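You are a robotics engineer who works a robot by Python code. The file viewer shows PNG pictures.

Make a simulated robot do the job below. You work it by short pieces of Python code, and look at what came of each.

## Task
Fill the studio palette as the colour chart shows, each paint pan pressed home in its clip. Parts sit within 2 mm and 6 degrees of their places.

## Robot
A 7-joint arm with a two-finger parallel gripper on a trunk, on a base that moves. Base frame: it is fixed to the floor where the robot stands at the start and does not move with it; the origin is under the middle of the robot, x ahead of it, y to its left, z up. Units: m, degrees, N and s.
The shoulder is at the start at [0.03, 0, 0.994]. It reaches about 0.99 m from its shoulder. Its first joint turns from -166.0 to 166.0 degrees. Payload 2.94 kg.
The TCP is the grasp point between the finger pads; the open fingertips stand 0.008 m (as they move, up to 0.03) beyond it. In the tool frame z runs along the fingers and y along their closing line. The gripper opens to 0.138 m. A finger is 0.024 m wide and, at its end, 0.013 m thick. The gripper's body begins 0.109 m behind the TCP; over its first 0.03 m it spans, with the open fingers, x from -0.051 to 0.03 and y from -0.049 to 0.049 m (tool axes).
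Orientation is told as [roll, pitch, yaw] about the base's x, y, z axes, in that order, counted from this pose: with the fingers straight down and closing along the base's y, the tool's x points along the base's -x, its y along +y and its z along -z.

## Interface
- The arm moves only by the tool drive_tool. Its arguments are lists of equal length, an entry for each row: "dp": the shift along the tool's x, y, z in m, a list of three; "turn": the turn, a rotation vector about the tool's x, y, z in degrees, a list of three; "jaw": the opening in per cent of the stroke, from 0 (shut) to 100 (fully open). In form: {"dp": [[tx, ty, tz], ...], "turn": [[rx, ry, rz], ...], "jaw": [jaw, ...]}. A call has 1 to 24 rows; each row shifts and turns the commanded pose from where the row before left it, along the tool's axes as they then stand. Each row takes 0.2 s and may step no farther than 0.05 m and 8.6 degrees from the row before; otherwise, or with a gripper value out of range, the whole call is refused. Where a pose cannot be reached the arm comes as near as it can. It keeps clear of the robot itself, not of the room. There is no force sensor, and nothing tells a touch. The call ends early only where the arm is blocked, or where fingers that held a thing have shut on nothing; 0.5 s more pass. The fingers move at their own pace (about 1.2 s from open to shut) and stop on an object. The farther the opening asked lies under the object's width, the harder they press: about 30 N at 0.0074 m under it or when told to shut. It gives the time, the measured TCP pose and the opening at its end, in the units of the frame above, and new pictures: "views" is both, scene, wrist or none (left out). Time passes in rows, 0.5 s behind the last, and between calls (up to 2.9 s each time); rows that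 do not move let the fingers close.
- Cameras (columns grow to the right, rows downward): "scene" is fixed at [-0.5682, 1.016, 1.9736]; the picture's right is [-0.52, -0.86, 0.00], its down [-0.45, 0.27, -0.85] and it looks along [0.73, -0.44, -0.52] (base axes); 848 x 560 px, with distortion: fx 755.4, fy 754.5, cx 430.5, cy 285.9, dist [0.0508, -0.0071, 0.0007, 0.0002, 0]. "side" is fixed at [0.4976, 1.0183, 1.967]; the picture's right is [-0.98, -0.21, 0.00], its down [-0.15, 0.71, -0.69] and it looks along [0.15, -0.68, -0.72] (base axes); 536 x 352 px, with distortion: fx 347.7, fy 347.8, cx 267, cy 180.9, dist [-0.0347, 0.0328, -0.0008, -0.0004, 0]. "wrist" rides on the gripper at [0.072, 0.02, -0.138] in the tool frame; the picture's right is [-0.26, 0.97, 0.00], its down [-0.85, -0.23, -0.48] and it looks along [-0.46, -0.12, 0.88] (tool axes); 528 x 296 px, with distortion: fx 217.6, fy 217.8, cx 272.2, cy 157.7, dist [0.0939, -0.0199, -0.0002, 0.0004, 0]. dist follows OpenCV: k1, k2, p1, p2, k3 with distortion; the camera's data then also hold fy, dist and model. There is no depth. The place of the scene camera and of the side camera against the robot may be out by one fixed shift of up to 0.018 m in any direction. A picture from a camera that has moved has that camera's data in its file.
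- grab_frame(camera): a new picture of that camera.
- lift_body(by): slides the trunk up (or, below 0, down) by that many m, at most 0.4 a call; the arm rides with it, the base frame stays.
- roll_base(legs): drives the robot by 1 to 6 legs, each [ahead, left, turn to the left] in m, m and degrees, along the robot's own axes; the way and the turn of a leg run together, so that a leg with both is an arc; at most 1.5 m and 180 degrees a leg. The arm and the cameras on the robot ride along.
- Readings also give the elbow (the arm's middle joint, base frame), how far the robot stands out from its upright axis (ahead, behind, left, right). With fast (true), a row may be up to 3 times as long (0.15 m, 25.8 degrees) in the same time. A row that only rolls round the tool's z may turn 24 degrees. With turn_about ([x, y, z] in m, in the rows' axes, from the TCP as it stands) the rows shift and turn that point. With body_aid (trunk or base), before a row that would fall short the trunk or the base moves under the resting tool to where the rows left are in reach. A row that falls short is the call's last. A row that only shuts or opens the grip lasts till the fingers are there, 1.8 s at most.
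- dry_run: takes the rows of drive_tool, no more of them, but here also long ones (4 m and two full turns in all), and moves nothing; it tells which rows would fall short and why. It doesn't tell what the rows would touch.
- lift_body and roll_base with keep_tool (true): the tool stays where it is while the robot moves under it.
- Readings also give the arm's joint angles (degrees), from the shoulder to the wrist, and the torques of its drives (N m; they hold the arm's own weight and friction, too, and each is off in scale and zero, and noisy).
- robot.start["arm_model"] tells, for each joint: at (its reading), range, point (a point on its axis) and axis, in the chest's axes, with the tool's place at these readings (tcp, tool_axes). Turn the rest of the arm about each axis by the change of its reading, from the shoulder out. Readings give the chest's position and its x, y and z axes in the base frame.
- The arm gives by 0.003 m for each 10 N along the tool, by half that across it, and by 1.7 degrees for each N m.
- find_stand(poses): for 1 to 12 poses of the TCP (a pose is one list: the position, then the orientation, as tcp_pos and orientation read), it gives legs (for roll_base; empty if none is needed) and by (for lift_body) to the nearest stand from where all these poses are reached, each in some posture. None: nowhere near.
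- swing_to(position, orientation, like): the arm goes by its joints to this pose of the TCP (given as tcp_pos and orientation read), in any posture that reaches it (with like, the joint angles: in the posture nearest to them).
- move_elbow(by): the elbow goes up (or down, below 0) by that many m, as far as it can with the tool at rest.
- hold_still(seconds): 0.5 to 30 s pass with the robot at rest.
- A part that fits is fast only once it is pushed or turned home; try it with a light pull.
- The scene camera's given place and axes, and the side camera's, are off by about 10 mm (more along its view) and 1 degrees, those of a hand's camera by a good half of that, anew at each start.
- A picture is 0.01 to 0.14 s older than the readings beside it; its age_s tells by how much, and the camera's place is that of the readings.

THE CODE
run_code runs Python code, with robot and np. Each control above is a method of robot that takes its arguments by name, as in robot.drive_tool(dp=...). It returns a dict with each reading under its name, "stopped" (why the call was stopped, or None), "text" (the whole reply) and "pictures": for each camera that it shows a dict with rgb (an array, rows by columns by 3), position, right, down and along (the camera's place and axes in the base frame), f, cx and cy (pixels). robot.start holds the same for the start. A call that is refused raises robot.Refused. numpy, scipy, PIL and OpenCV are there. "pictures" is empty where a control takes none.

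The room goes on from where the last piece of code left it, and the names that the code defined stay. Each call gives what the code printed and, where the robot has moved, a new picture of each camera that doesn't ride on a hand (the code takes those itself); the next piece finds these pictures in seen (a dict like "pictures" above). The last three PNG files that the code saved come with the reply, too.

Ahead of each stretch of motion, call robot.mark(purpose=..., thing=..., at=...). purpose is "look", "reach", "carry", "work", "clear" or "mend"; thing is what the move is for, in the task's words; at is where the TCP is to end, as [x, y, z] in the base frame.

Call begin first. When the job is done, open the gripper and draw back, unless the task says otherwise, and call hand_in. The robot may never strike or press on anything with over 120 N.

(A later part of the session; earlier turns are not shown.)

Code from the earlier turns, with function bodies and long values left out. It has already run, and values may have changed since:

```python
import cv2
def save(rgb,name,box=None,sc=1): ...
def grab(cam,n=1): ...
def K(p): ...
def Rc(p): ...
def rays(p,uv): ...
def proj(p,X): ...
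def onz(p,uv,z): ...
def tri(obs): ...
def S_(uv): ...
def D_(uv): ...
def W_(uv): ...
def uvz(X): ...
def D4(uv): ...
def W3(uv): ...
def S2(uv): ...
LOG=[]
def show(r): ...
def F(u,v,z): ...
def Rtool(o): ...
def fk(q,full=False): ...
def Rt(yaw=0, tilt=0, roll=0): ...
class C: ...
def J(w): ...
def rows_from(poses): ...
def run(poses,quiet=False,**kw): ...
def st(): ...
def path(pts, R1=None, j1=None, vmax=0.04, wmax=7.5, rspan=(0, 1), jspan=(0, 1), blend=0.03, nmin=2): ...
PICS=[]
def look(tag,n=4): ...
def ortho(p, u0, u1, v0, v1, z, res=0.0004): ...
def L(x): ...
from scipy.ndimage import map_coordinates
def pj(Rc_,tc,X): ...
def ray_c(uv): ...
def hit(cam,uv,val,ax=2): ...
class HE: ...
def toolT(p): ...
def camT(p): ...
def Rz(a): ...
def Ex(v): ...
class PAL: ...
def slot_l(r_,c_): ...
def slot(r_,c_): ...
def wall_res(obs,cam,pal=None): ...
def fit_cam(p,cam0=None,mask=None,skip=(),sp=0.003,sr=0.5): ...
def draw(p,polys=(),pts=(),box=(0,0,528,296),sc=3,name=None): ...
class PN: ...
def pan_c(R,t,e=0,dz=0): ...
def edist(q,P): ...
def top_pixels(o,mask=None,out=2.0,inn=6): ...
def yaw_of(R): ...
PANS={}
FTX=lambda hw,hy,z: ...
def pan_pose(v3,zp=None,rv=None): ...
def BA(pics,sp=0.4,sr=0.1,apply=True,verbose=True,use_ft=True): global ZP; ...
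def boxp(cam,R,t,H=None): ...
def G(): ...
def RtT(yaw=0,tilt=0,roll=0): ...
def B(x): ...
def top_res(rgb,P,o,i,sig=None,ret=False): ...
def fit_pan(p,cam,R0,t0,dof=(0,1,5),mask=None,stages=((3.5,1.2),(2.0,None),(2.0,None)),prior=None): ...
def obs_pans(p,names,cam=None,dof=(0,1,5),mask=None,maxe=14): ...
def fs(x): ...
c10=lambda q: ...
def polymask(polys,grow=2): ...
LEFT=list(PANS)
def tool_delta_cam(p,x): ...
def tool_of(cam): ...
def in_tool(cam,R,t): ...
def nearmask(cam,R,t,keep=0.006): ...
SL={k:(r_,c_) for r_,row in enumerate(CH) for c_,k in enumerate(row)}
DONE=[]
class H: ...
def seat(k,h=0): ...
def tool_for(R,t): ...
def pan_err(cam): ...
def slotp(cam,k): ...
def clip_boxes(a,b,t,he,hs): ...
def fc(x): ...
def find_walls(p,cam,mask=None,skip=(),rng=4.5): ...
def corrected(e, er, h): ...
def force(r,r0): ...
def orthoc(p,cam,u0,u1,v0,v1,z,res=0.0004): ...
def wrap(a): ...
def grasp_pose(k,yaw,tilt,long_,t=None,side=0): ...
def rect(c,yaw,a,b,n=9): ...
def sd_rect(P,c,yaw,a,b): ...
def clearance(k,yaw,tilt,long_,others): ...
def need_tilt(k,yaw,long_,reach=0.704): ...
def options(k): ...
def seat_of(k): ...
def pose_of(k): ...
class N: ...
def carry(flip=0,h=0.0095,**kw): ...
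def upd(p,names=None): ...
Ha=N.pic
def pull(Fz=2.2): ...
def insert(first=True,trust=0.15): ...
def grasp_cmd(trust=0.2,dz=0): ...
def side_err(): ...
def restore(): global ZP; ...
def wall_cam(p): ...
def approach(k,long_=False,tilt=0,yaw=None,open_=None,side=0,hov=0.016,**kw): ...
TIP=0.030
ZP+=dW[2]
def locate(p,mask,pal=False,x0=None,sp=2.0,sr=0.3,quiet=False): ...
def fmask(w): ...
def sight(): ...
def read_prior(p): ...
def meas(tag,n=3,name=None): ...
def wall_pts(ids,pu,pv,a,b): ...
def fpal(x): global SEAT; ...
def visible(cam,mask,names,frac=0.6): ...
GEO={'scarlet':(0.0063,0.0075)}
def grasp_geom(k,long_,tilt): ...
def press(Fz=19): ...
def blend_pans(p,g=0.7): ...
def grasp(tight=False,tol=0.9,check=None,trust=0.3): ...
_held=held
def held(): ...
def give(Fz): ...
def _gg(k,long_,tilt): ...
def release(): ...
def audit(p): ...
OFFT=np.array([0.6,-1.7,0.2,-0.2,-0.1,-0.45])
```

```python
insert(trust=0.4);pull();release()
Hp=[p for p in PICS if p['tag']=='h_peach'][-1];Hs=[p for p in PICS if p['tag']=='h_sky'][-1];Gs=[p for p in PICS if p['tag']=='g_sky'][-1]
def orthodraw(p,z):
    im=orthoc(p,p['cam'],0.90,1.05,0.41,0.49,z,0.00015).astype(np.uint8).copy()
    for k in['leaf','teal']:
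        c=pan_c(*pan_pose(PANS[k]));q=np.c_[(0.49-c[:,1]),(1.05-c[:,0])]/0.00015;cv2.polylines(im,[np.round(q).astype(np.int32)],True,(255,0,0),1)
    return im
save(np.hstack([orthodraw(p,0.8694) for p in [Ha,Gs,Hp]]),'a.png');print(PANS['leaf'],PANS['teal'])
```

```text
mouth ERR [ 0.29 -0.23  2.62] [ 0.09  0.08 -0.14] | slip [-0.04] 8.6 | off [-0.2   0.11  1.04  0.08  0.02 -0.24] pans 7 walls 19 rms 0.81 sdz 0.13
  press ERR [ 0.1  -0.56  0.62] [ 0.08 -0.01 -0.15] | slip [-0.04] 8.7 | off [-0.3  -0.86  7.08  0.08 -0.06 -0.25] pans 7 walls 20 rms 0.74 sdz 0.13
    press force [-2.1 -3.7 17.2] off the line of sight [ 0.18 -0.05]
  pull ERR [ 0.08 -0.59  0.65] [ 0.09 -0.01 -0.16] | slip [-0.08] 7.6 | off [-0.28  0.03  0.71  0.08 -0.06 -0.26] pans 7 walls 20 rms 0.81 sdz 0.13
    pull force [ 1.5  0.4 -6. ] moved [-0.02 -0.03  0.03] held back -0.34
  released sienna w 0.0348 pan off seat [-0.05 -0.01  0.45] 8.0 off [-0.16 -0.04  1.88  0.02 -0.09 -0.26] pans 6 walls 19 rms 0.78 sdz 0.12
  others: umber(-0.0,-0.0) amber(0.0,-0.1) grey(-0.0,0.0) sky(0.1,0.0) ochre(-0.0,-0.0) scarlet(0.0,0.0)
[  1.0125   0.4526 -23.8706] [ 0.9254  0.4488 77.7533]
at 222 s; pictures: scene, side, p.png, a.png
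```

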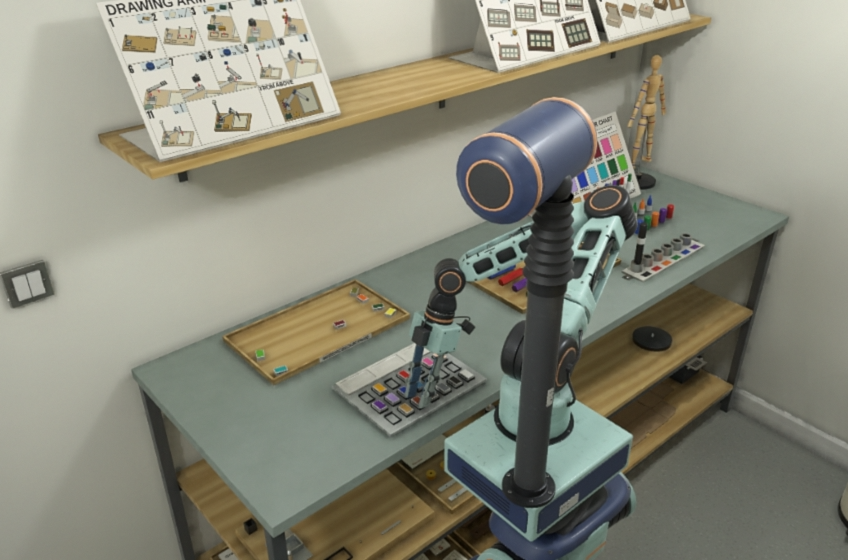

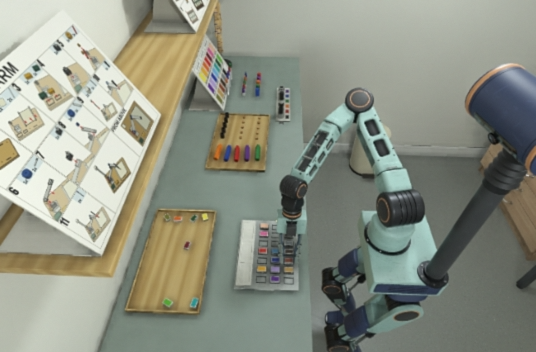

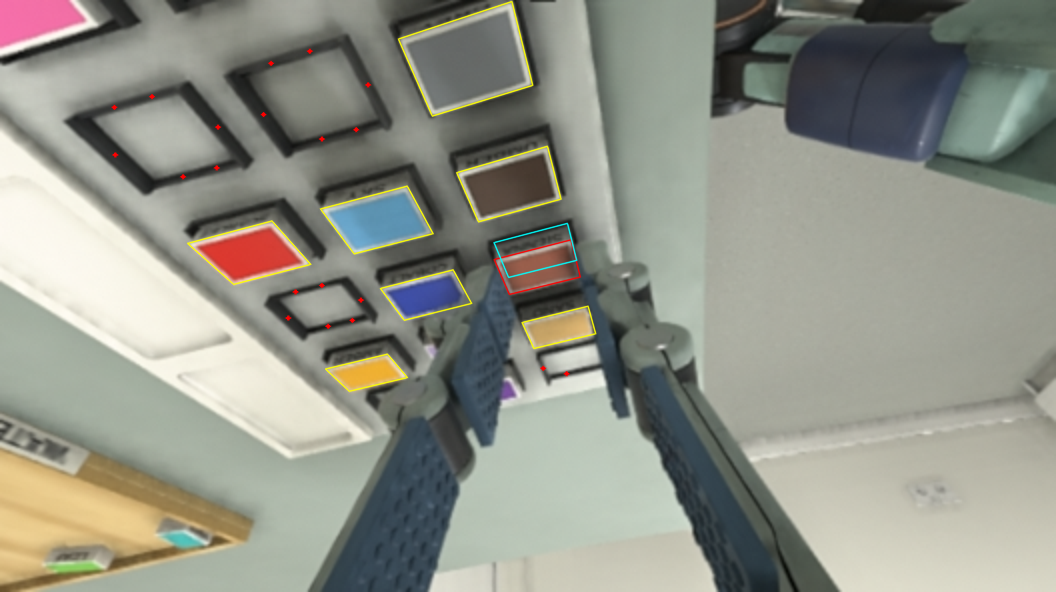

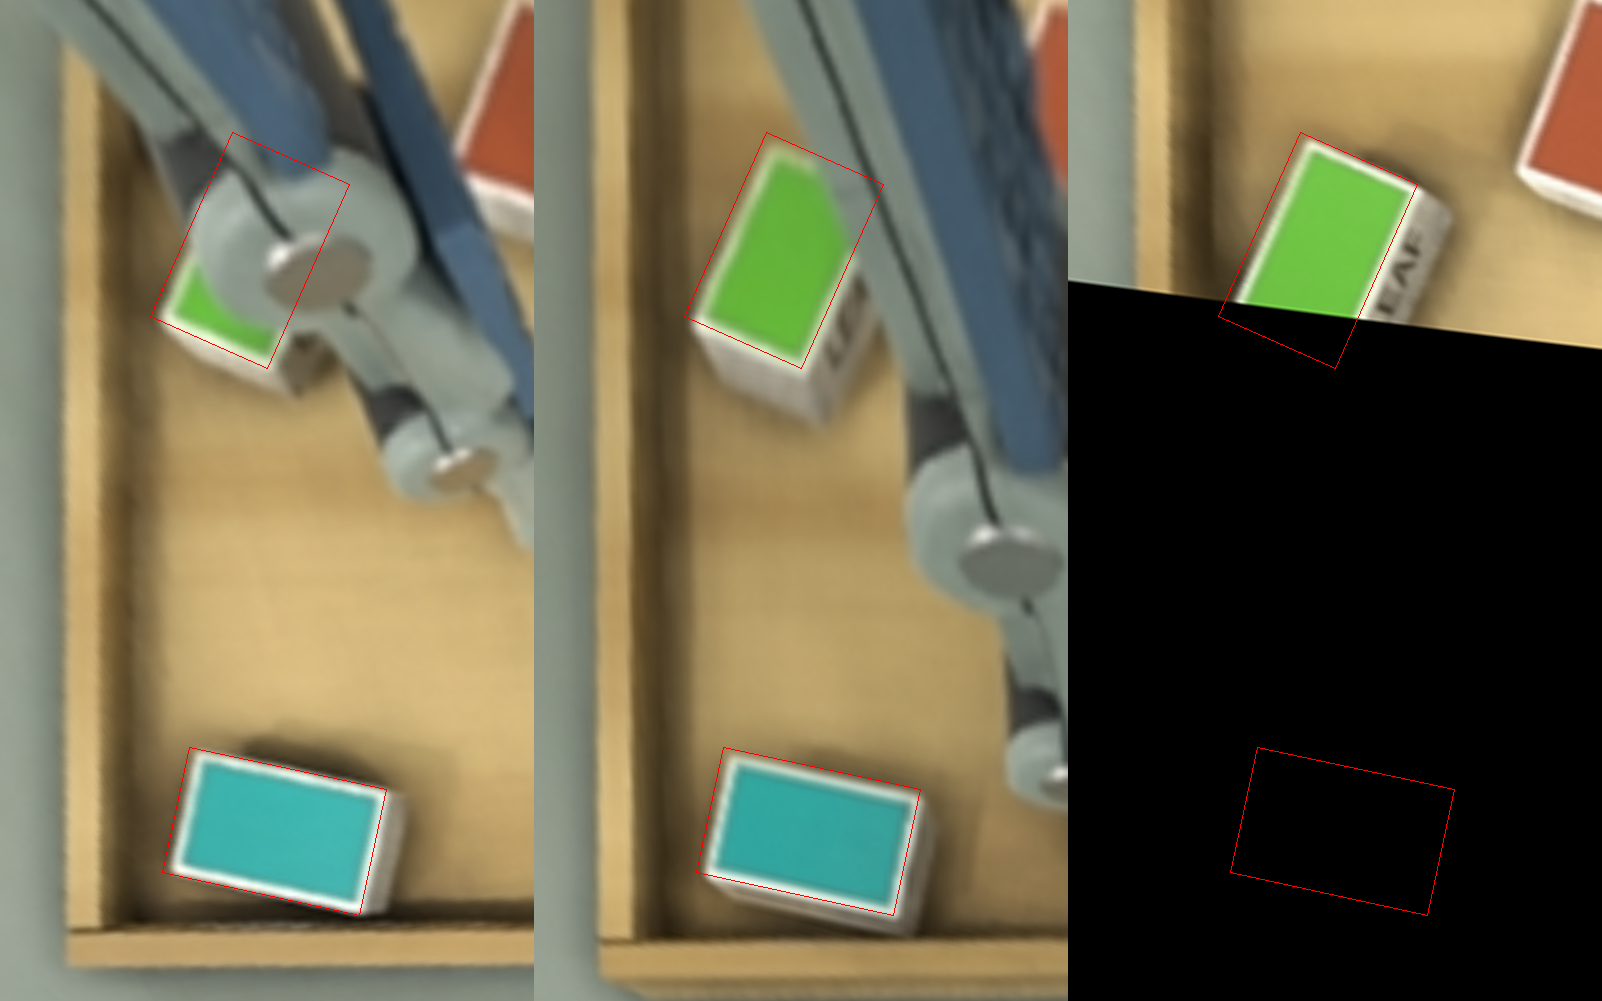

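```python
tp=[p for p in PICS if p['tag'][:2] in('h_','g_') and 'cam' in p and len(p.get('pobs',{}))>=3]
def wall_edge(p,ax,lo,hi,alongs,sign):
    cs=np.arange(lo,hi,0.0002);out=[];m=fmask(p['w']).astype(float);ch=(p['rgb'][...,0]-p['rgb'][...,2])/p['rgb'].mean(2)
    for a in alongs:
        X=np.zeros((5,len(cs),3));X[...,ax]=cs;X[...,1-ax]=a+np.linspace(-.004,.004,5)[:,None];X[...,2]=0.868
        q=pj(*p['cam'],X.reshape(-1,3));c=(X[2,0]-p['cam'][1])@p['cam'][0]
        if c[2]<0.05 or np.hypot(*c[:2])/c[2]>1.2 or q.min()<3 or q[:,0].max()>524 or q[:,1].max()>292 or map_coordinates(m,[q[:,1],q[:,0]],order=1).max()>0:continue
        pr=map_coordinates(ch,[q[:,1],q[:,0]],order=1).reshape(5,-1).mean(0)[::sign];c2=cs[::sign]
        k=np.where(pr>0.3)[0]
        if len(k)==0 or k[-1]+1>=len(pr):continue
        k=k[-1];e=np.interp(0.3,[pr[k+1],pr[k]],[c2[k+1],c2[k]]);sl=(e-p['cam'][1][ax])/(p['cam'][1][2]-0.868)
        if sl*sign>0.03:out.append((a,e,sl))
    return out
for nm,args in dict(left=(1,0.47,0.49,np.arange(0.92,1.12,0.02),1),front=(0,0.895,0.915,np.arange(0.09,0.46,0.02),-1),back=(0,1.13,1.15,np.arange(0.09,0.46,0.02),1),right=(1,0.057,0.077,np.arange(0.92,1.12,0.02),-1)).items():
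    o=np.array(sum([wall_edge(p,*args) for p in tp],[]));a0=args[3].mean()
    A=np.c_[np.ones(len(o)),o[:,0]-a0,o[:,2]];c=np.linalg.lstsq(A,o[:,1],rcond=None)[0]
    print(nm,len(o),'outer edge at',round(a0,3),c[:2],'top z',0.868+c[2],'rms',np.std(A@c-o[:,1]),'slopes',o[:,2].min(),o[:,2].max())
print(ZP)
```

```text
left 110 outer edge at 1.02 [0.4839 0.0057] top z 0.8644180863715218 rms 0.0002552797982123766 slopes 0.5094356726816537 1.976632502911793
front 42 outer edge at 0.27 [ 0.9061 -0.0067] top z 0.8654410890561993 rms 0.00030690142927926236 slopes -0.4203016465041268 -0.06156564921198874
back 200 outer edge at 0.27 [ 1.1474 -0.0091] top z 0.8638870911499218 rms 0.0004421801021496541 slopes 1.0287577445622644 1.627246199145263
right 51 outer edge at 1.02 [0.062  0.0073] top z 0.8644744485259281 rms 0.0001978145321372952 slopes -1.8556401858952003 -0.7261028521640153
0.8674150905713977
at 222 s; pictures: none, as the robot has not moved
```

```python
GEO['teal']=(0.0025,0.012)
approach('teal',hov=0.012);print(side_err(),read_prior(N.pic))
```

```text
t 224.6 cmd [0.9248 0.4506 0.9065] err mm [ 3.2 -0.4 -0.1] deg [ 0.23  0.03 -0.15] w 0.0287 q [9.6, 75.1, 64.5, 59.3, -63.5, 76.9, -34.2] tq [-0.28, -22.49, 7.64, -3.57, -0.15, -0.06, 0.06] chest z 1.1642 []
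h_teal off [ 2.67 -0.69 -1.76 -0.17  0.11 -0.46] pans 2 walls 0 rms 0.28 sdz 0.52
   target teal [-0.03  0.05 -0.08] 7.6 [ 53. 125. 120.]
-1.8216474746212046 [ 2.4079 -1.4605 -0.5436]
at 225 s; pictures: scene, side, h.png
```

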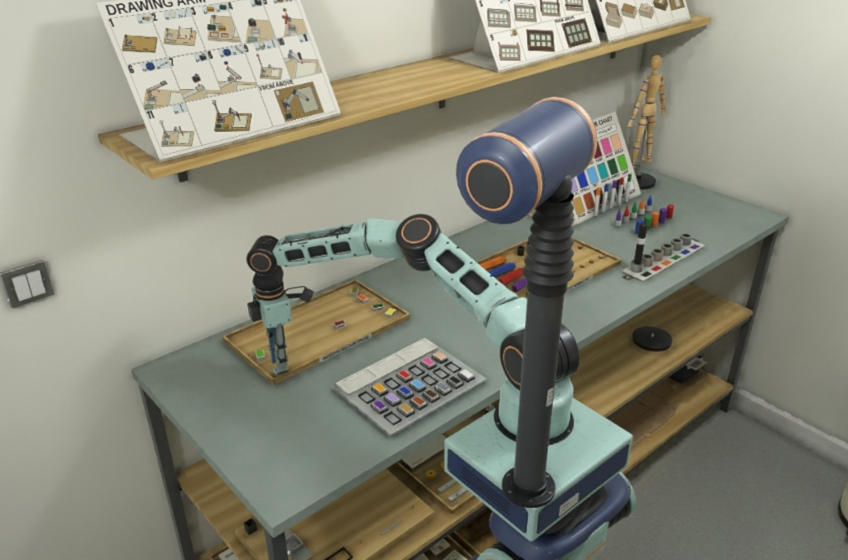

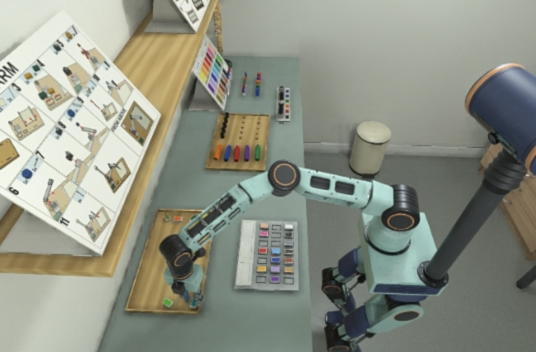

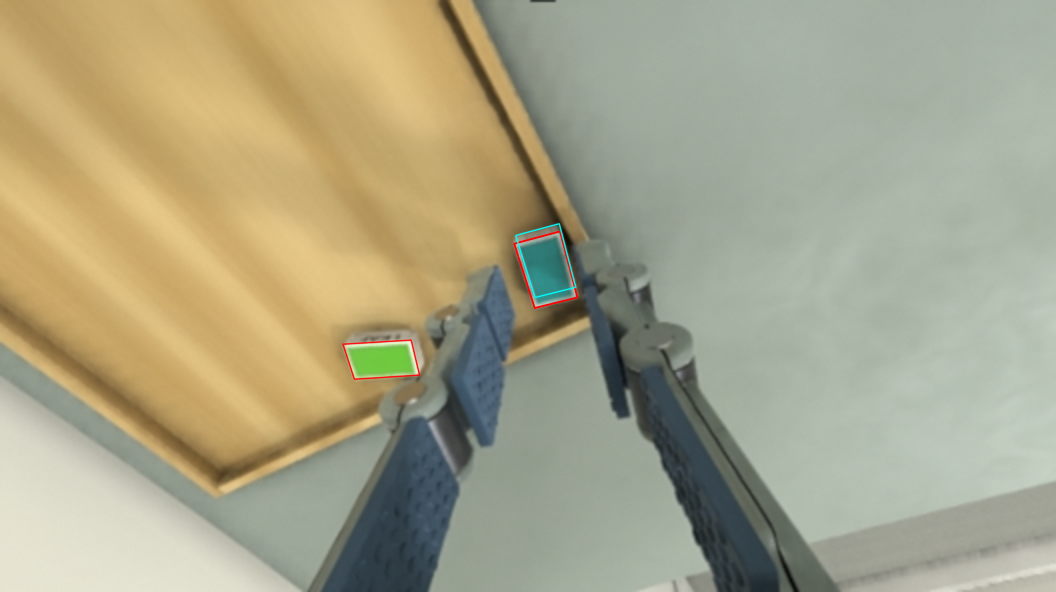

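```python
def depth_check():
    p=look('d_'+N.k,3);xp=np.r_[0.8*read_prior(p)+0.2*N.xe[:3],N.xe[3:]]
    cam=locate(p,fmask(p['w']),x0=xp,sp=np.array([.6,.7,.35]),sr=0.15);N.xe=p['x']
    Q,s_=tool_of(cam);d=(N.t-s_-Q@[.012,0,TIP])@N.R[:,2];print('   depth',round(d*1000,2),'prior',np.round(xp[:3],2),'side',round((s_-N.t)@Q[:,1]*1000,2));return d
r0=C.r
p_,R_=grasp_cmd(0.3,0.0002);run(path([p_],R_,vmax=0.008),quiet=True)
d=depth_check();print(force(C.r,r0))
```

```text
d_teal off [ 1.88 -1.32 -0.64 -0.2   0.09 -0.31] pans 2 walls 0 rms 0.28 sdz 0.36
   depth 2.55 prior [ 1.83 -1.71 -0.19] side -0.57
[-0.1721 -0.3133  0.589 ]
at 226 s; pictures: scene, side
```

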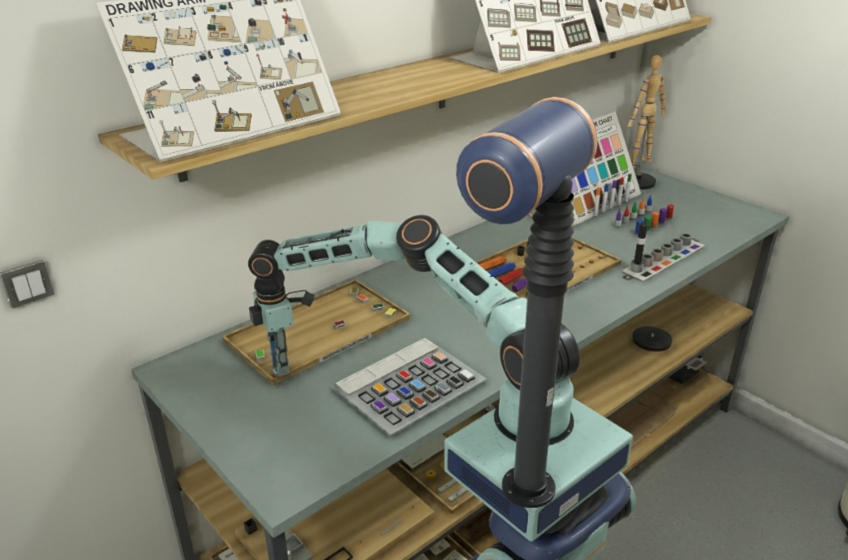

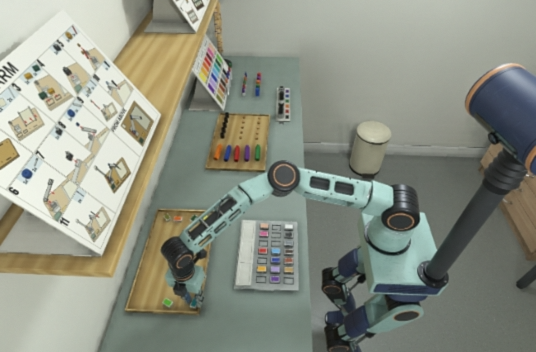

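```python
p_=C.p-[0,0,0.0003]
run([(p_,C.R,0),(p_,C.R,0),(p_,C.R,0)],quiet=True);held()
OFFP=np.array([0.1,0.4,1.0])
carry();
```

```text
g_teal off [ 1.77 -0.51 -0.47 -0.19  0.11 -0.24] pans 1 walls 0 rms 0.11 sdz 0.32
   held teal w 0.0 off [ 1.89 -0.27 -0.5  -0.2   0.16 -0.34] prior [ 2.38 -1.87 -0.43] fit shift [-0.39] [-2.74] 5.9 in tool [ 3.87 -0.22 27.54] corner depth 2.7
Traceback (most recent call last):
  File "code87", line 3, in <module>
    run([(p_,C.R,0),(p_,C.R,0),(p_,C.R,0)],quiet=True);held()
                                                       ~~~~^^
  File "code77", line 15, in held
    _held();H.t=HE.t+(H.t-HE.t)*1.002;H.t[1]=-0.00022
    ~~~~~^^
  File "code75", line 48, in held
    assert abs(w-(0.0302 if N.long else 0.0193))<0.0015 and np.abs(x).max()<0.8 and H.depth<(4.6 if N.long else 8.4)
           ^^^^^^^^^^^^^^^^^^^^^^^^^^^^^^^^^^^^^^^^^^^^^^^^^^^^^^^^^^^^^^^^^^^^^^^^^^^^^^^^^^^^^^^^^^^^^^^^^^^^^^^^^
AssertionError
at 227 s; pictures: scene, side, g.png
```

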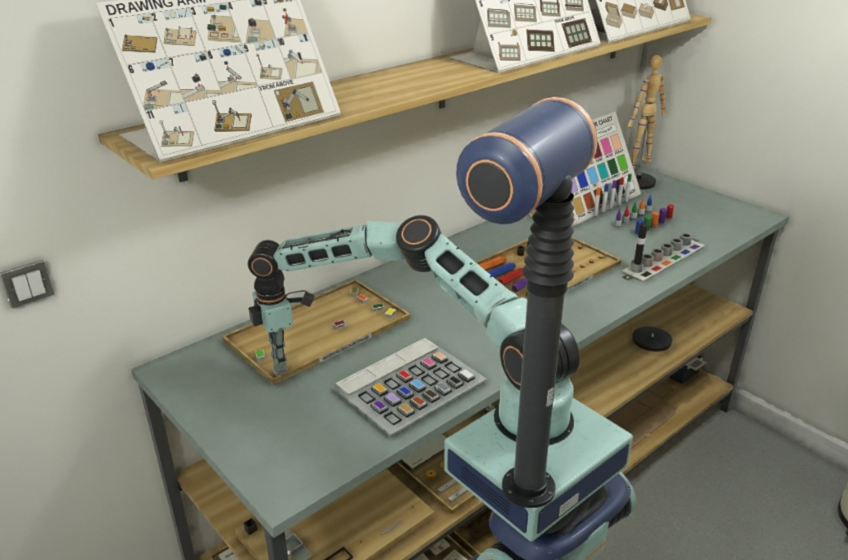

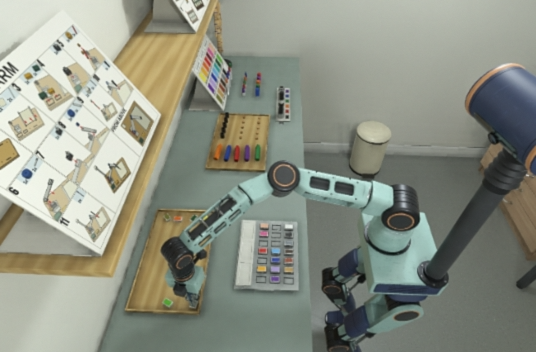

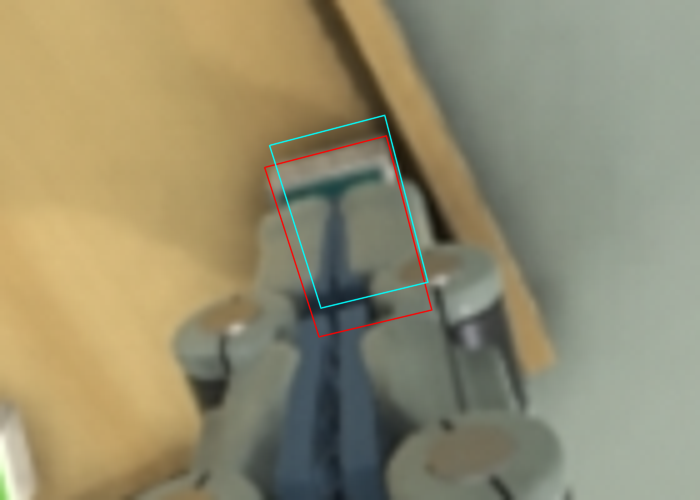

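```python
H.k=None;LEFT.append('teal')
print('force now',force(C.r,r0),force(C.r,LOG[-2][3]))
draw(PICS[-1],box=(200,90,340,200),sc=8,name='a.png')
robot.mark(purpose='mend',thing='teal paint pan',at=L(C.p+B([0.02,-0.004,-0.001])))
for i in range(3):
    f=(force(C.r,r0))[2]
    if f>3.0:break
    run([(C.p-[0,0,0.0011],C.R,0)]*2,quiet=True);print(uvz(C.p),force(C.r,r0),read_prior(look('push',1)))
```

```text
force now [ 0.0748 -0.1151 -0.177 ] [ 0.247   0.1981 -0.7662]
[0.9241 0.4502 0.8939] [ 0.0916 -0.1386  0.4933] [ 2.2794 -1.5408  0.511 ]
[0.9241 0.4502 0.8928] [ 0.2314 -0.0596  1.7548] [ 2.3566 -1.5081  1.6288]
[0.9241 0.4502 0.8917] [-0.6628  0.4978  3.8668] [ 2.517  -1.6335  2.661 ]
at 228 s; pictures: scene, side, a.png
```

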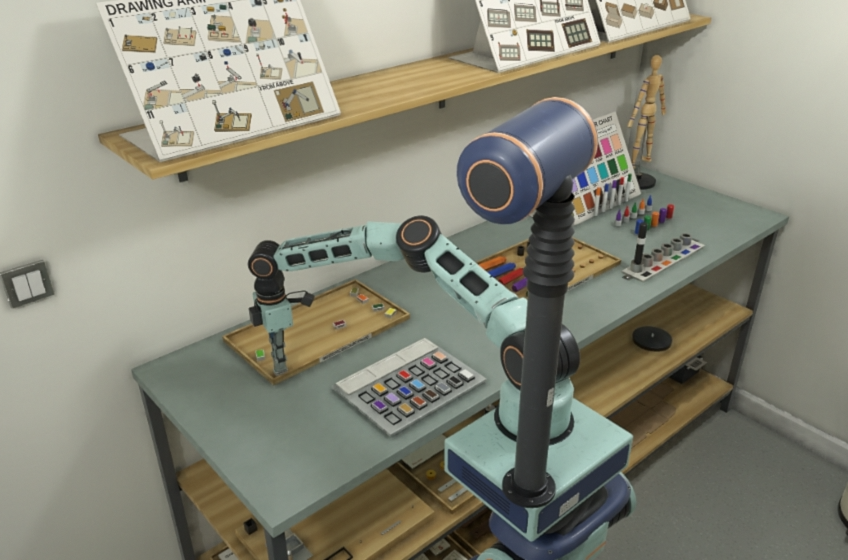

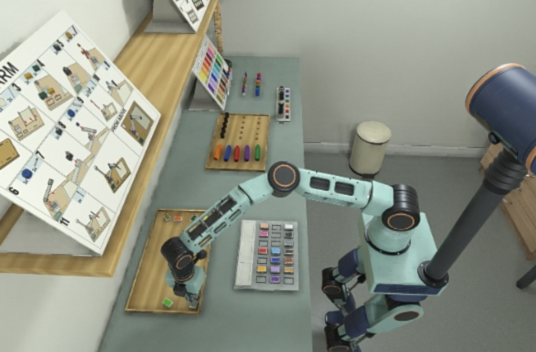

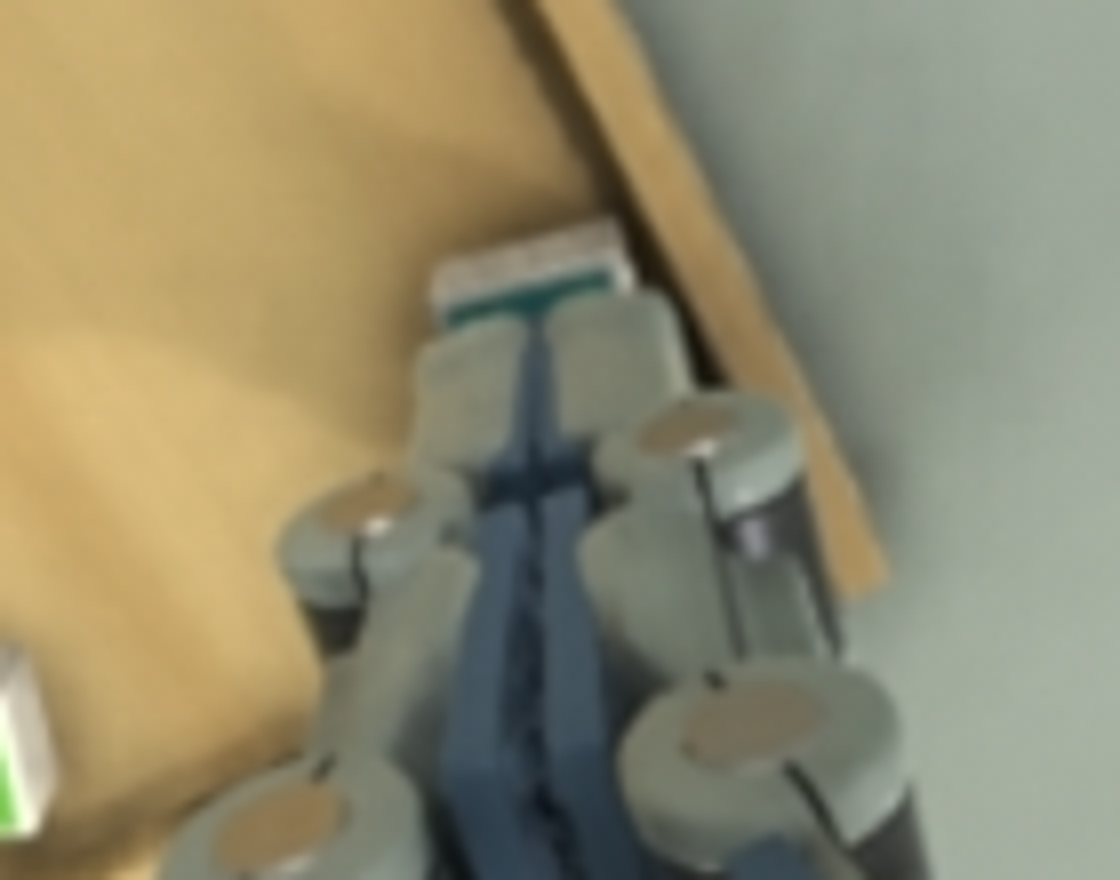

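```python
run(path([C.p+B([0.001,0,0.0013]),C.p+B([0.018,-0.003,0.0013])],vmax=0.006,blend=0.001))
p=look('drag',3);print(force(C.r,r0),read_prior(p))
draw(p,name='a.png');
```

```text
t 229.9 cmd [0.9421 0.4472 0.893 ] err mm [ 0.3 -1.1  1.6] deg [-0.28 -0.04 -0.23] w 0.0 q [7.3, 77.3, 63.4, 53.2, -63.3, 77.4, -38.2] tq [-0.84, -21.26, 6.2, -4.2, -0.17, -0.12, -0.02] chest z 1.1649 []
[-0.6641  0.0172  2.2019] [ 0.5297 -2.2392  0.5983]
at 230 s; pictures: scene, side, a.png
```

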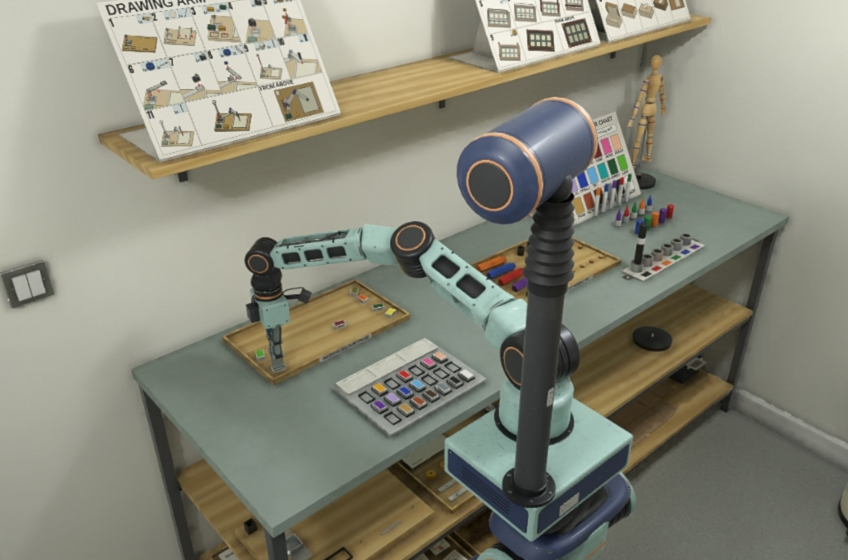

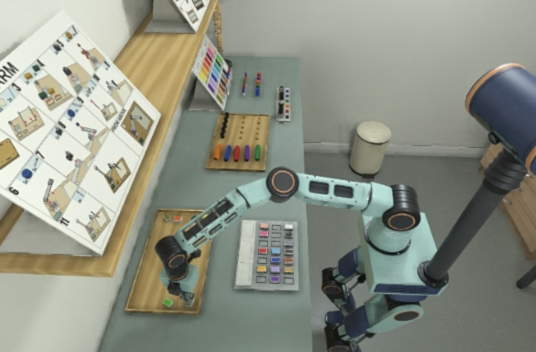

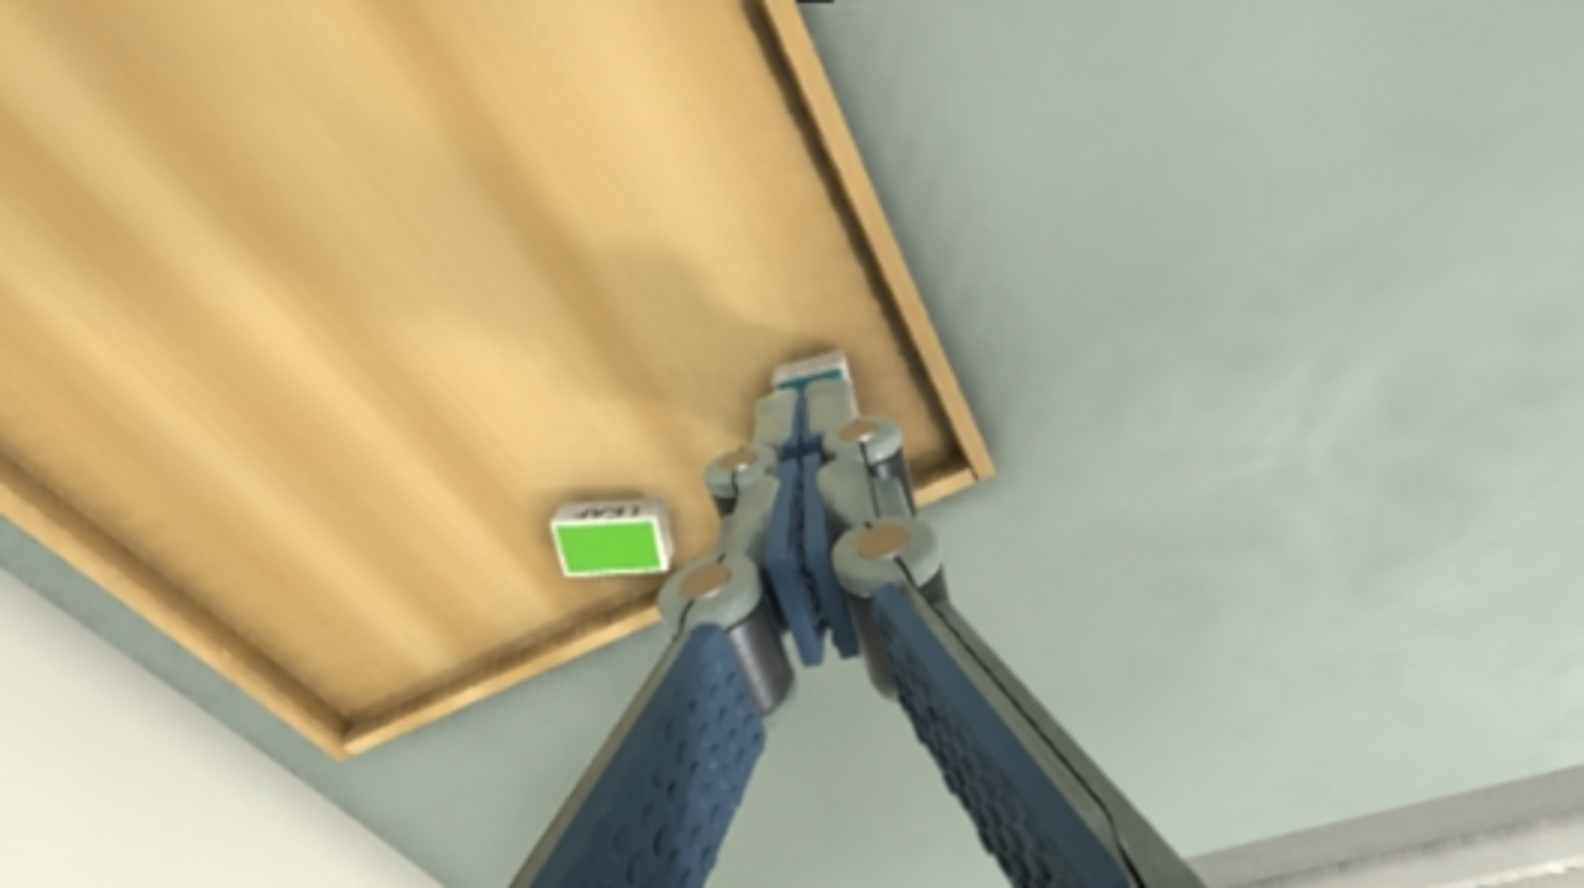

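```python
del GEO['teal'];PANS['teal']=PANS['teal']+[0.0155,-0.0035,0]
robot.mark(purpose='reach',thing='teal paint pan',at=L(C.p-[0,0,0.002]))
p0=C.p.copy();jr=J(0.027)
run([(p0+[0,0,.004],C.R,0),(p0+[0,0,.009],C.R,0),(p0+[0,0,.010],C.R,jr),(p0+[0,0,.010],C.R,jr),(p0+[0,0,.010],C.R,jr)])
p=look('h_teal',3);LEFT.remove('teal');m=fmask(p['w'])
cam=locate(p,m,x0=np.r_[read_prior(p),-0.2,0.05,-0.4],sp=np.array([.6,.7,.35]),sr=0.15);LEFT.append('teal')
R,t=pan_pose(PANS['teal'])
for i in range(2):R,t,x,e,col=fit_pan(p,cam,R,t,mask=m)
PANS['teal']=np.r_[t[:2],yaw_of(R)];N.R,N.t,N.pic=R,t,p;print(PANS['teal'],e,side_err(),options('teal'))
draw(p,boxp(cam,R,t),name='h.png',sc=2)
assert e<10 and t[0]>0.938
grasp(trust=0.7);carry();
```

```text
t 231.3 cmd [0.9421 0.4472 0.903 ] err mm [0.8 0.2 2.7] deg [-0.28 -0.04 -0.23] w 0.0269 q [7.2, 76.5, 63.5, 53.0, -62.8, 78.0, -38.3] tq [-0.83, -22.75, 7.08, -4.27, -0.07, -0.01, 0.01] chest z 1.1648 []
h_teal off [ 1.5  -1.34  1.15 -0.2   0.05 -0.4 ] pans 0 walls 0 rms 0.00 sdz 0.35
[ 0.9407  0.4455 77.4816] 8.249540176425358 -2.784633755379916 [('short', 77, 0.0, [('front', 6.1), ('left', 21.2)]), ('long', -13, 0.0, [('left', 0.8), ('front', 12.7)])]
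g_teal off [ 1.4  -1.96  1.19 -0.21  0.01 -0.39] pans 1 walls 0 rms 0.12 sdz 0.31
   held teal w 0.019 off [ 1.37 -2.02  1.2  -0.2  -0.01 -0.37] prior [ 1.49 -1.92  1.22] fit shift [0.12] [0.06] 8.3 in tool [-0.69 -0.22 24.27] corner depth 5.96
t 236.1 cmd [0.6639 0.2066 0.9042] err mm [0.2 0.4 2.1] deg [ 0.13 -0.02 -0.23] w 0.019 q [60.3, 42.3, 60.7, 129.4, -58.2, 43.5, 42.3] tq [-1.4, -12.3, 5.33, -3.59, -0.17, -0.1, 0.1] chest z 1.1648 []
  over ERR [ 0.59 -0.62  9.57] [ 0.08 -0.17 -0.32] | slip [0.08] 12.1 | off [ 0.22 -0.05  1.67  0.08 -0.17 -0.32] pans 11 walls 24 rms 0.60 sdz 0.07
at 236 s; pictures: scene, side, h.png, g.png, p.png
```

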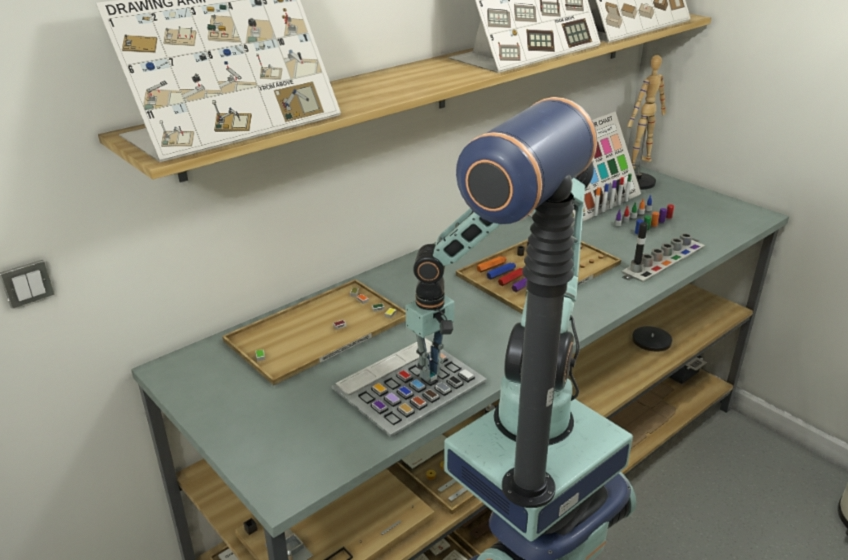

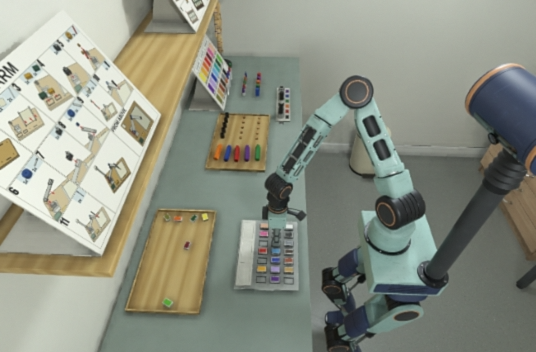

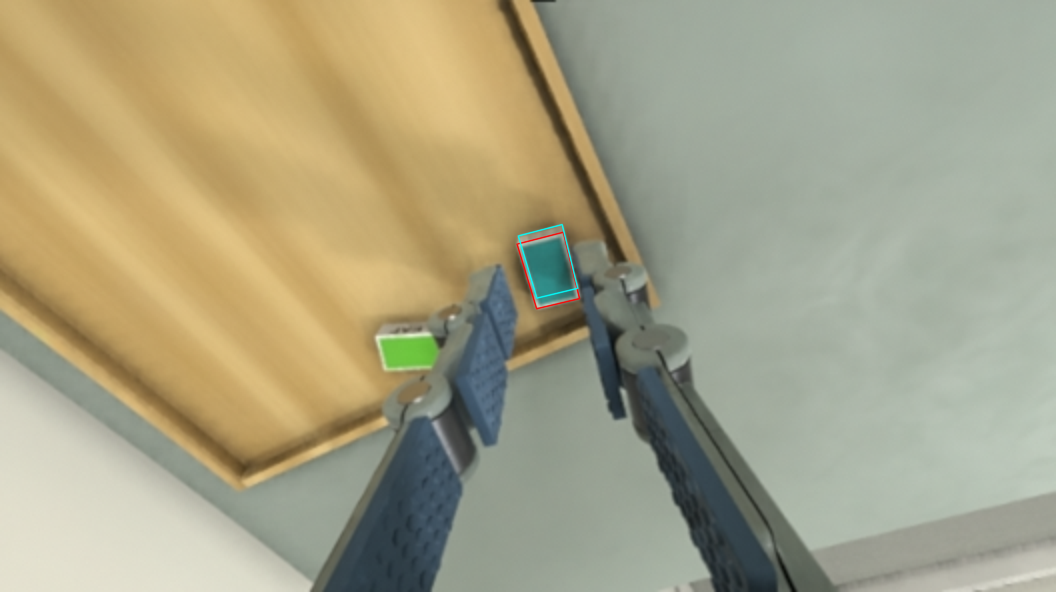

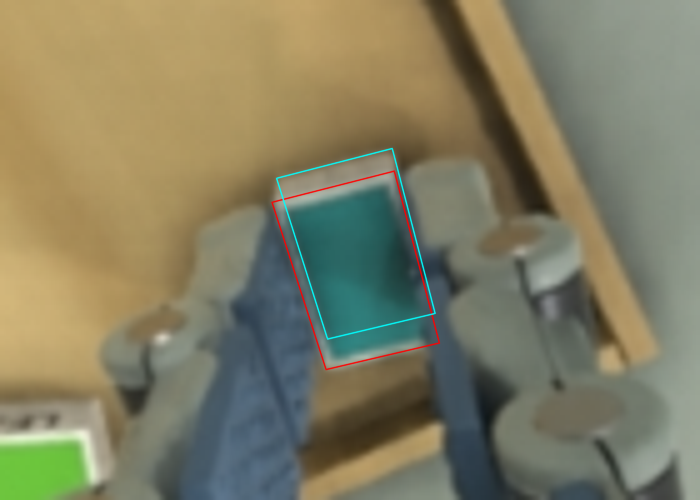

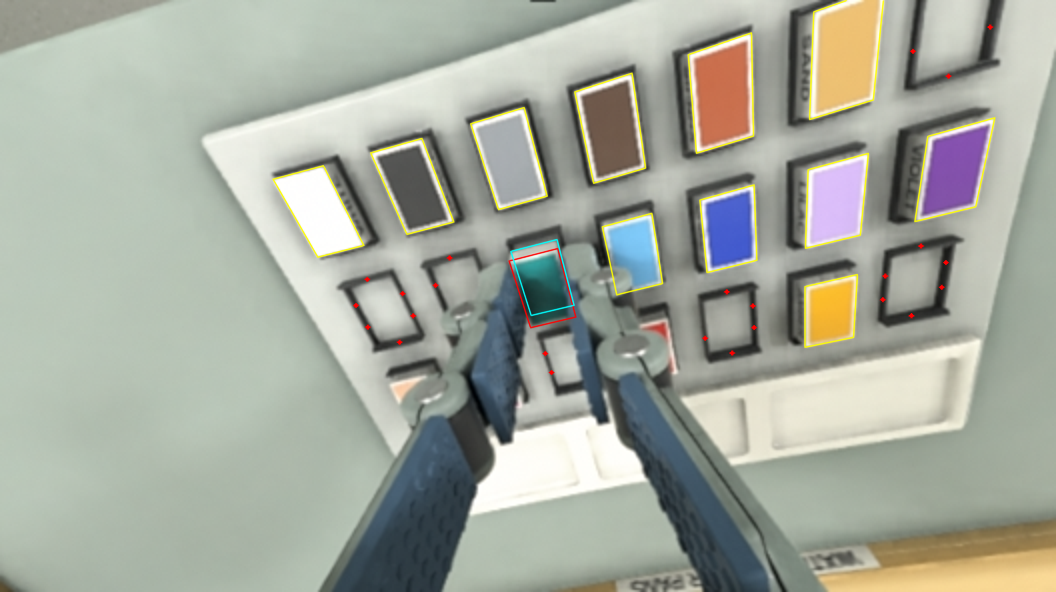

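```python
OFFP=np.array([0.1,0.4,1.3])
insert(trust=0.3);pull();release()
GEO['leaf']=(0.0059,0.0035);OFFT=np.array([1.0,-1.6,0.2,-0.2,-0.05,-0.45])
def sight():
    k=N.k;p=look('h_'+k,3);m=fmask(p['w']);cam=locate(p,m,x0=np.r_[0.85*read_prior(p)+0.15*OFFT[:3],OFFT[3:]],sp=np.array([.7,.8,.4]),sr=0.18)
    R,t,x,e,col=fit_pan(p,cam,*pan_pose(PANS[k]),mask=m)
    print('   target',k,np.round(x,2),round(e,1),np.round(col[0]),'reading',np.round(read_prior(p),2))
    N.R,N.t,N.pic=R,t,p
    draw(p,sum([boxp(cam,*pan_pose(PANS[j]))[:1] for j in p['pobs']],[])+boxp(cam,R,t),name='h.png',sc=2)
approach('leaf',tilt=18,open_=0.0255,side=-0.001);print(side_err())
```

```text
mouth ERR [ 0.66 -0.76  3.01] [ 0.07 -0.22 -0.31] | slip [-0.01] 12.0 | off [ 0.7  -0.52  1.12  0.03 -0.34 -0.44] pans 11 walls 24 rms 0.63 sdz 0.06
  mouth ERR [0.5  0.76 2.06] [ 0.04 -0.21 -0.33] | slip [-0.02] 12.1 | off [ 1.02  0.44  0.18  0.02 -0.39 -0.54] pans 11 walls 25 rms 0.61 sdz 0.06
  mouth ERR [-0.37 -0.66  3.62] [ 0.04 -0.25  0.2 ] | slip [-0.02] 12.0 | off [ 0.48 -0.42  0.8   0.03 -0.48 -0.09] pans 11 walls 25 rms 0.63 sdz 0.07
  mouth ERR [0.21 0.22 3.67] [ 0.03 -0.24  0.21] | slip [-0.02] 11.9 | off [ 0.76 -0.04  1.47  0.02 -0.53 -0.03] pans 11 walls 25 rms 0.58 sdz 0.07
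  press ERR [ 0.34  0.05 -0.79] [ 0.07 -0.27  0.21] | slip [-0.05] 11.6 | off [ 0.99 -0.1   6.38  0.06 -0.56 -0.03] pans 11 walls 24 rms 0.63 sdz 0.07
    press force [-0.8 -1.  16.4] off the line of sight [-0.01  0.14]
Traceback (most recent call last):
  File "code91", line 3, in <module>
    insert(trust=0.3);pull();release()
    ~~~~~~^^^^^^^^^^^
  File "code42", line 26, in insert
    press()
    ~~~~~^^
  File "code74", line 14, in press
    assert abs(H.e1[2]-0.25)<1.0 and np.abs(lat).max()<0.55,'not seated'
           ^^^^^^^^^^^^^^^^^^^^^^^^^^^^^^^^^^^^^^^^^^^^^^^^
AssertionError: not seated
at 240 s; pictures: scene, side
```

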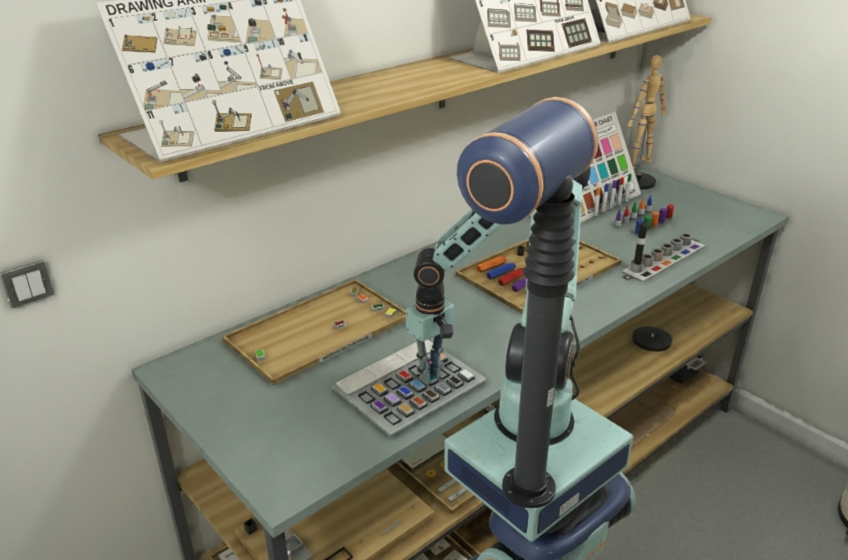

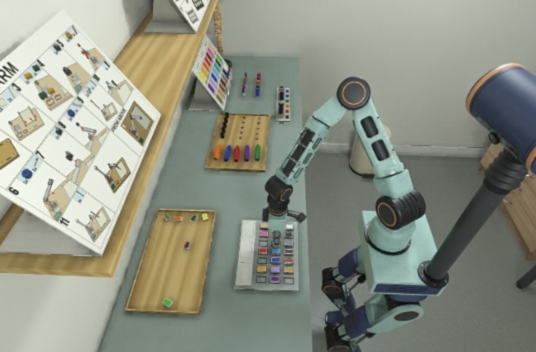

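```python
pull();release()
def insert(first=True,trust=0.3):
    e,er=H.e,H.er;r0=C.r
    for i in range(6):
        if e[2]<4.4 and abs(e[1])<0.85 and abs(er[2])<1:break
        if first and i==0:
            d=(1-trust)*(H.x-np.r_[OFFP,0.0,-0.3,-0.2]);lever=toolT(PICS[-1])[0]@H.t*1000
            ee=e-d[:3]-np.cross(np.radians(d[3:]),lever);err=er-d[3:]
            h=3.3 if np.abs(e[:2]).max()<2.0 and trust<0.5 else 6.8
        else:
            ee=e*[.7,.6,1];err=er*(0 if np.abs(er).max()<0.6 else 0.7)
            h=max(6.6,e[2]-2.5) if e[2]>5.6 and (abs(e[0])>1.0 or abs(e[1])>1.8 or abs(er[2])>1.0) else (3.3 if e[2]>4.2 else 3.0)
        p_,R_=corrected(ee,err,h);run(path([p_],R_,vmax=0.005,nmin=1),quiet=True);e,er=meas('mouth')
        f=force(C.r,r0)
        if f[2]>3.5 or e[2]-h>1.0:print('    force',np.round(f,1))
        assert not(f[2]>4.5 and e[2]-h>0.9) and np.abs(H.slip).max()<0.5,'caught on the clip'
    else: raise RuntimeError('no convergence')
    press()
def press(Fz=19):
    e,er=H.e,H.er;H.rfree=C.r
    ps_,R_=corrected(e*[.6,.7,1],er*0,0);H.ps=ps_
    robot.mark(purpose='work',thing=H.k+' paint pan',at=L(ps_))
    run([(ps_+[0,0,h/1000],R_,0) for h in(2.4,0.4) if h<e[2]]+[(ps_+give(-Fz*.5),R_,0),(ps_+give(-Fz),R_,0)],quiet=True)
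    H.e1,_=meas('press');f1=force(C.r,H.rfree)
    los=PICS[-1]['cam'][1]-seat(H.k)[1];lat=H.e1[:2]-los[:2]/los[2]*H.e1[2]
    print('    press force',np.round(f1,1),'off the line of sight',np.round(lat,2))
    H.ps=H.ps+B(np.r_[H.e1[:2]-e[:2]*[.4,.3],0]/1000*0.8)
    assert abs(H.e1[2])<1.25 and np.abs(lat).max()<0.55,'not seated'
held=_held
GEO['leaf']=(0.0059,0.0035);OFFT=np.array([1.0,-1.6,0.2,-0.2,-0.05,-0.45])
def sight():
    k=N.k;p=look('h_'+k,3);m=fmask(p['w']);cam=locate(p,m,x0=np.r_[0.85*read_prior(p)+0.15*OFFT[:3],OFFT[3:]],sp=np.array([.7,.8,.4]),sr=0.18)
    R,t,x,e,col=fit_pan(p,cam,*pan_pose(PANS[k]),mask=m)
    print('   target',k,np.round(x,2),round(e,1),np.round(col[0]),'reading',np.round(read_prior(p),2))
    N.R,N.t,N.pic=R,t,p
    draw(p,sum([boxp(cam,*pan_pose(PANS[j]))[:1] for j in p['pobs']],[])+boxp(cam,R,t),name='h.png',sc=2)
approach('leaf',tilt=18,open_=0.0255,side=-0.001);print(side_err())
```

```text
pull ERR [ 0.38  0.03 -0.78] [ 0.09 -0.1   0.16] | slip [-0.04] 11.9 | off [ 0.91 -0.09  1.1   0.09 -0.39 -0.08] pans 11 walls 25 rms 0.65 sdz 0.07
    pull force [1.6 1.4 0.5] moved [ 0.04 -0.02  0.01] held back -0.37
  released teal w 0.0242 pan off seat [ 0.1  -0.01  0.32] 10.7 off [ 0.35 -0.19  0.86  0.12 -0.44 -0.11] pans 11 walls 25 rms 0.63 sdz 0.06
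  others: umber(0.0,-0.0) cobalt(0.0,-0.1) amber(-0.1,0.0) grey(-0.0,0.1) black(0.1,0.0) sky(0.1,-0.1) ochre(0.0,0.0) white(-0.1,0.0) violet(0.0,0.1) lilac(0.0,0.0) sienna(0.0,0.0)
t 244.7 cmd [1.0098 0.4538 0.9095] err mm [ 2.6 -0.8  1.3] deg [-0.05 -0.11 -0.33] w 0.0242 q [-1.8, 71.4, 45.6, 51.1, -63.4, 63.9, 68.8] tq [-0.83, -24.28, 5.54, -6.24, -0.42, -0.3, 0.06] chest z 1.165 []
h_leaf off [ 2.81 -2.68 -0.3  -0.23 -0.15 -0.51] pans 5 walls 0 rms 1.36 sdz 0.28
   target leaf [0.02 0.02 0.08] 7.8 [ 91. 158.  57.] reading [ 1.94 -2.09 -0.13]
-0.3814164274329418
at 245 s; pictures: scene, side, p.png, h.png
```

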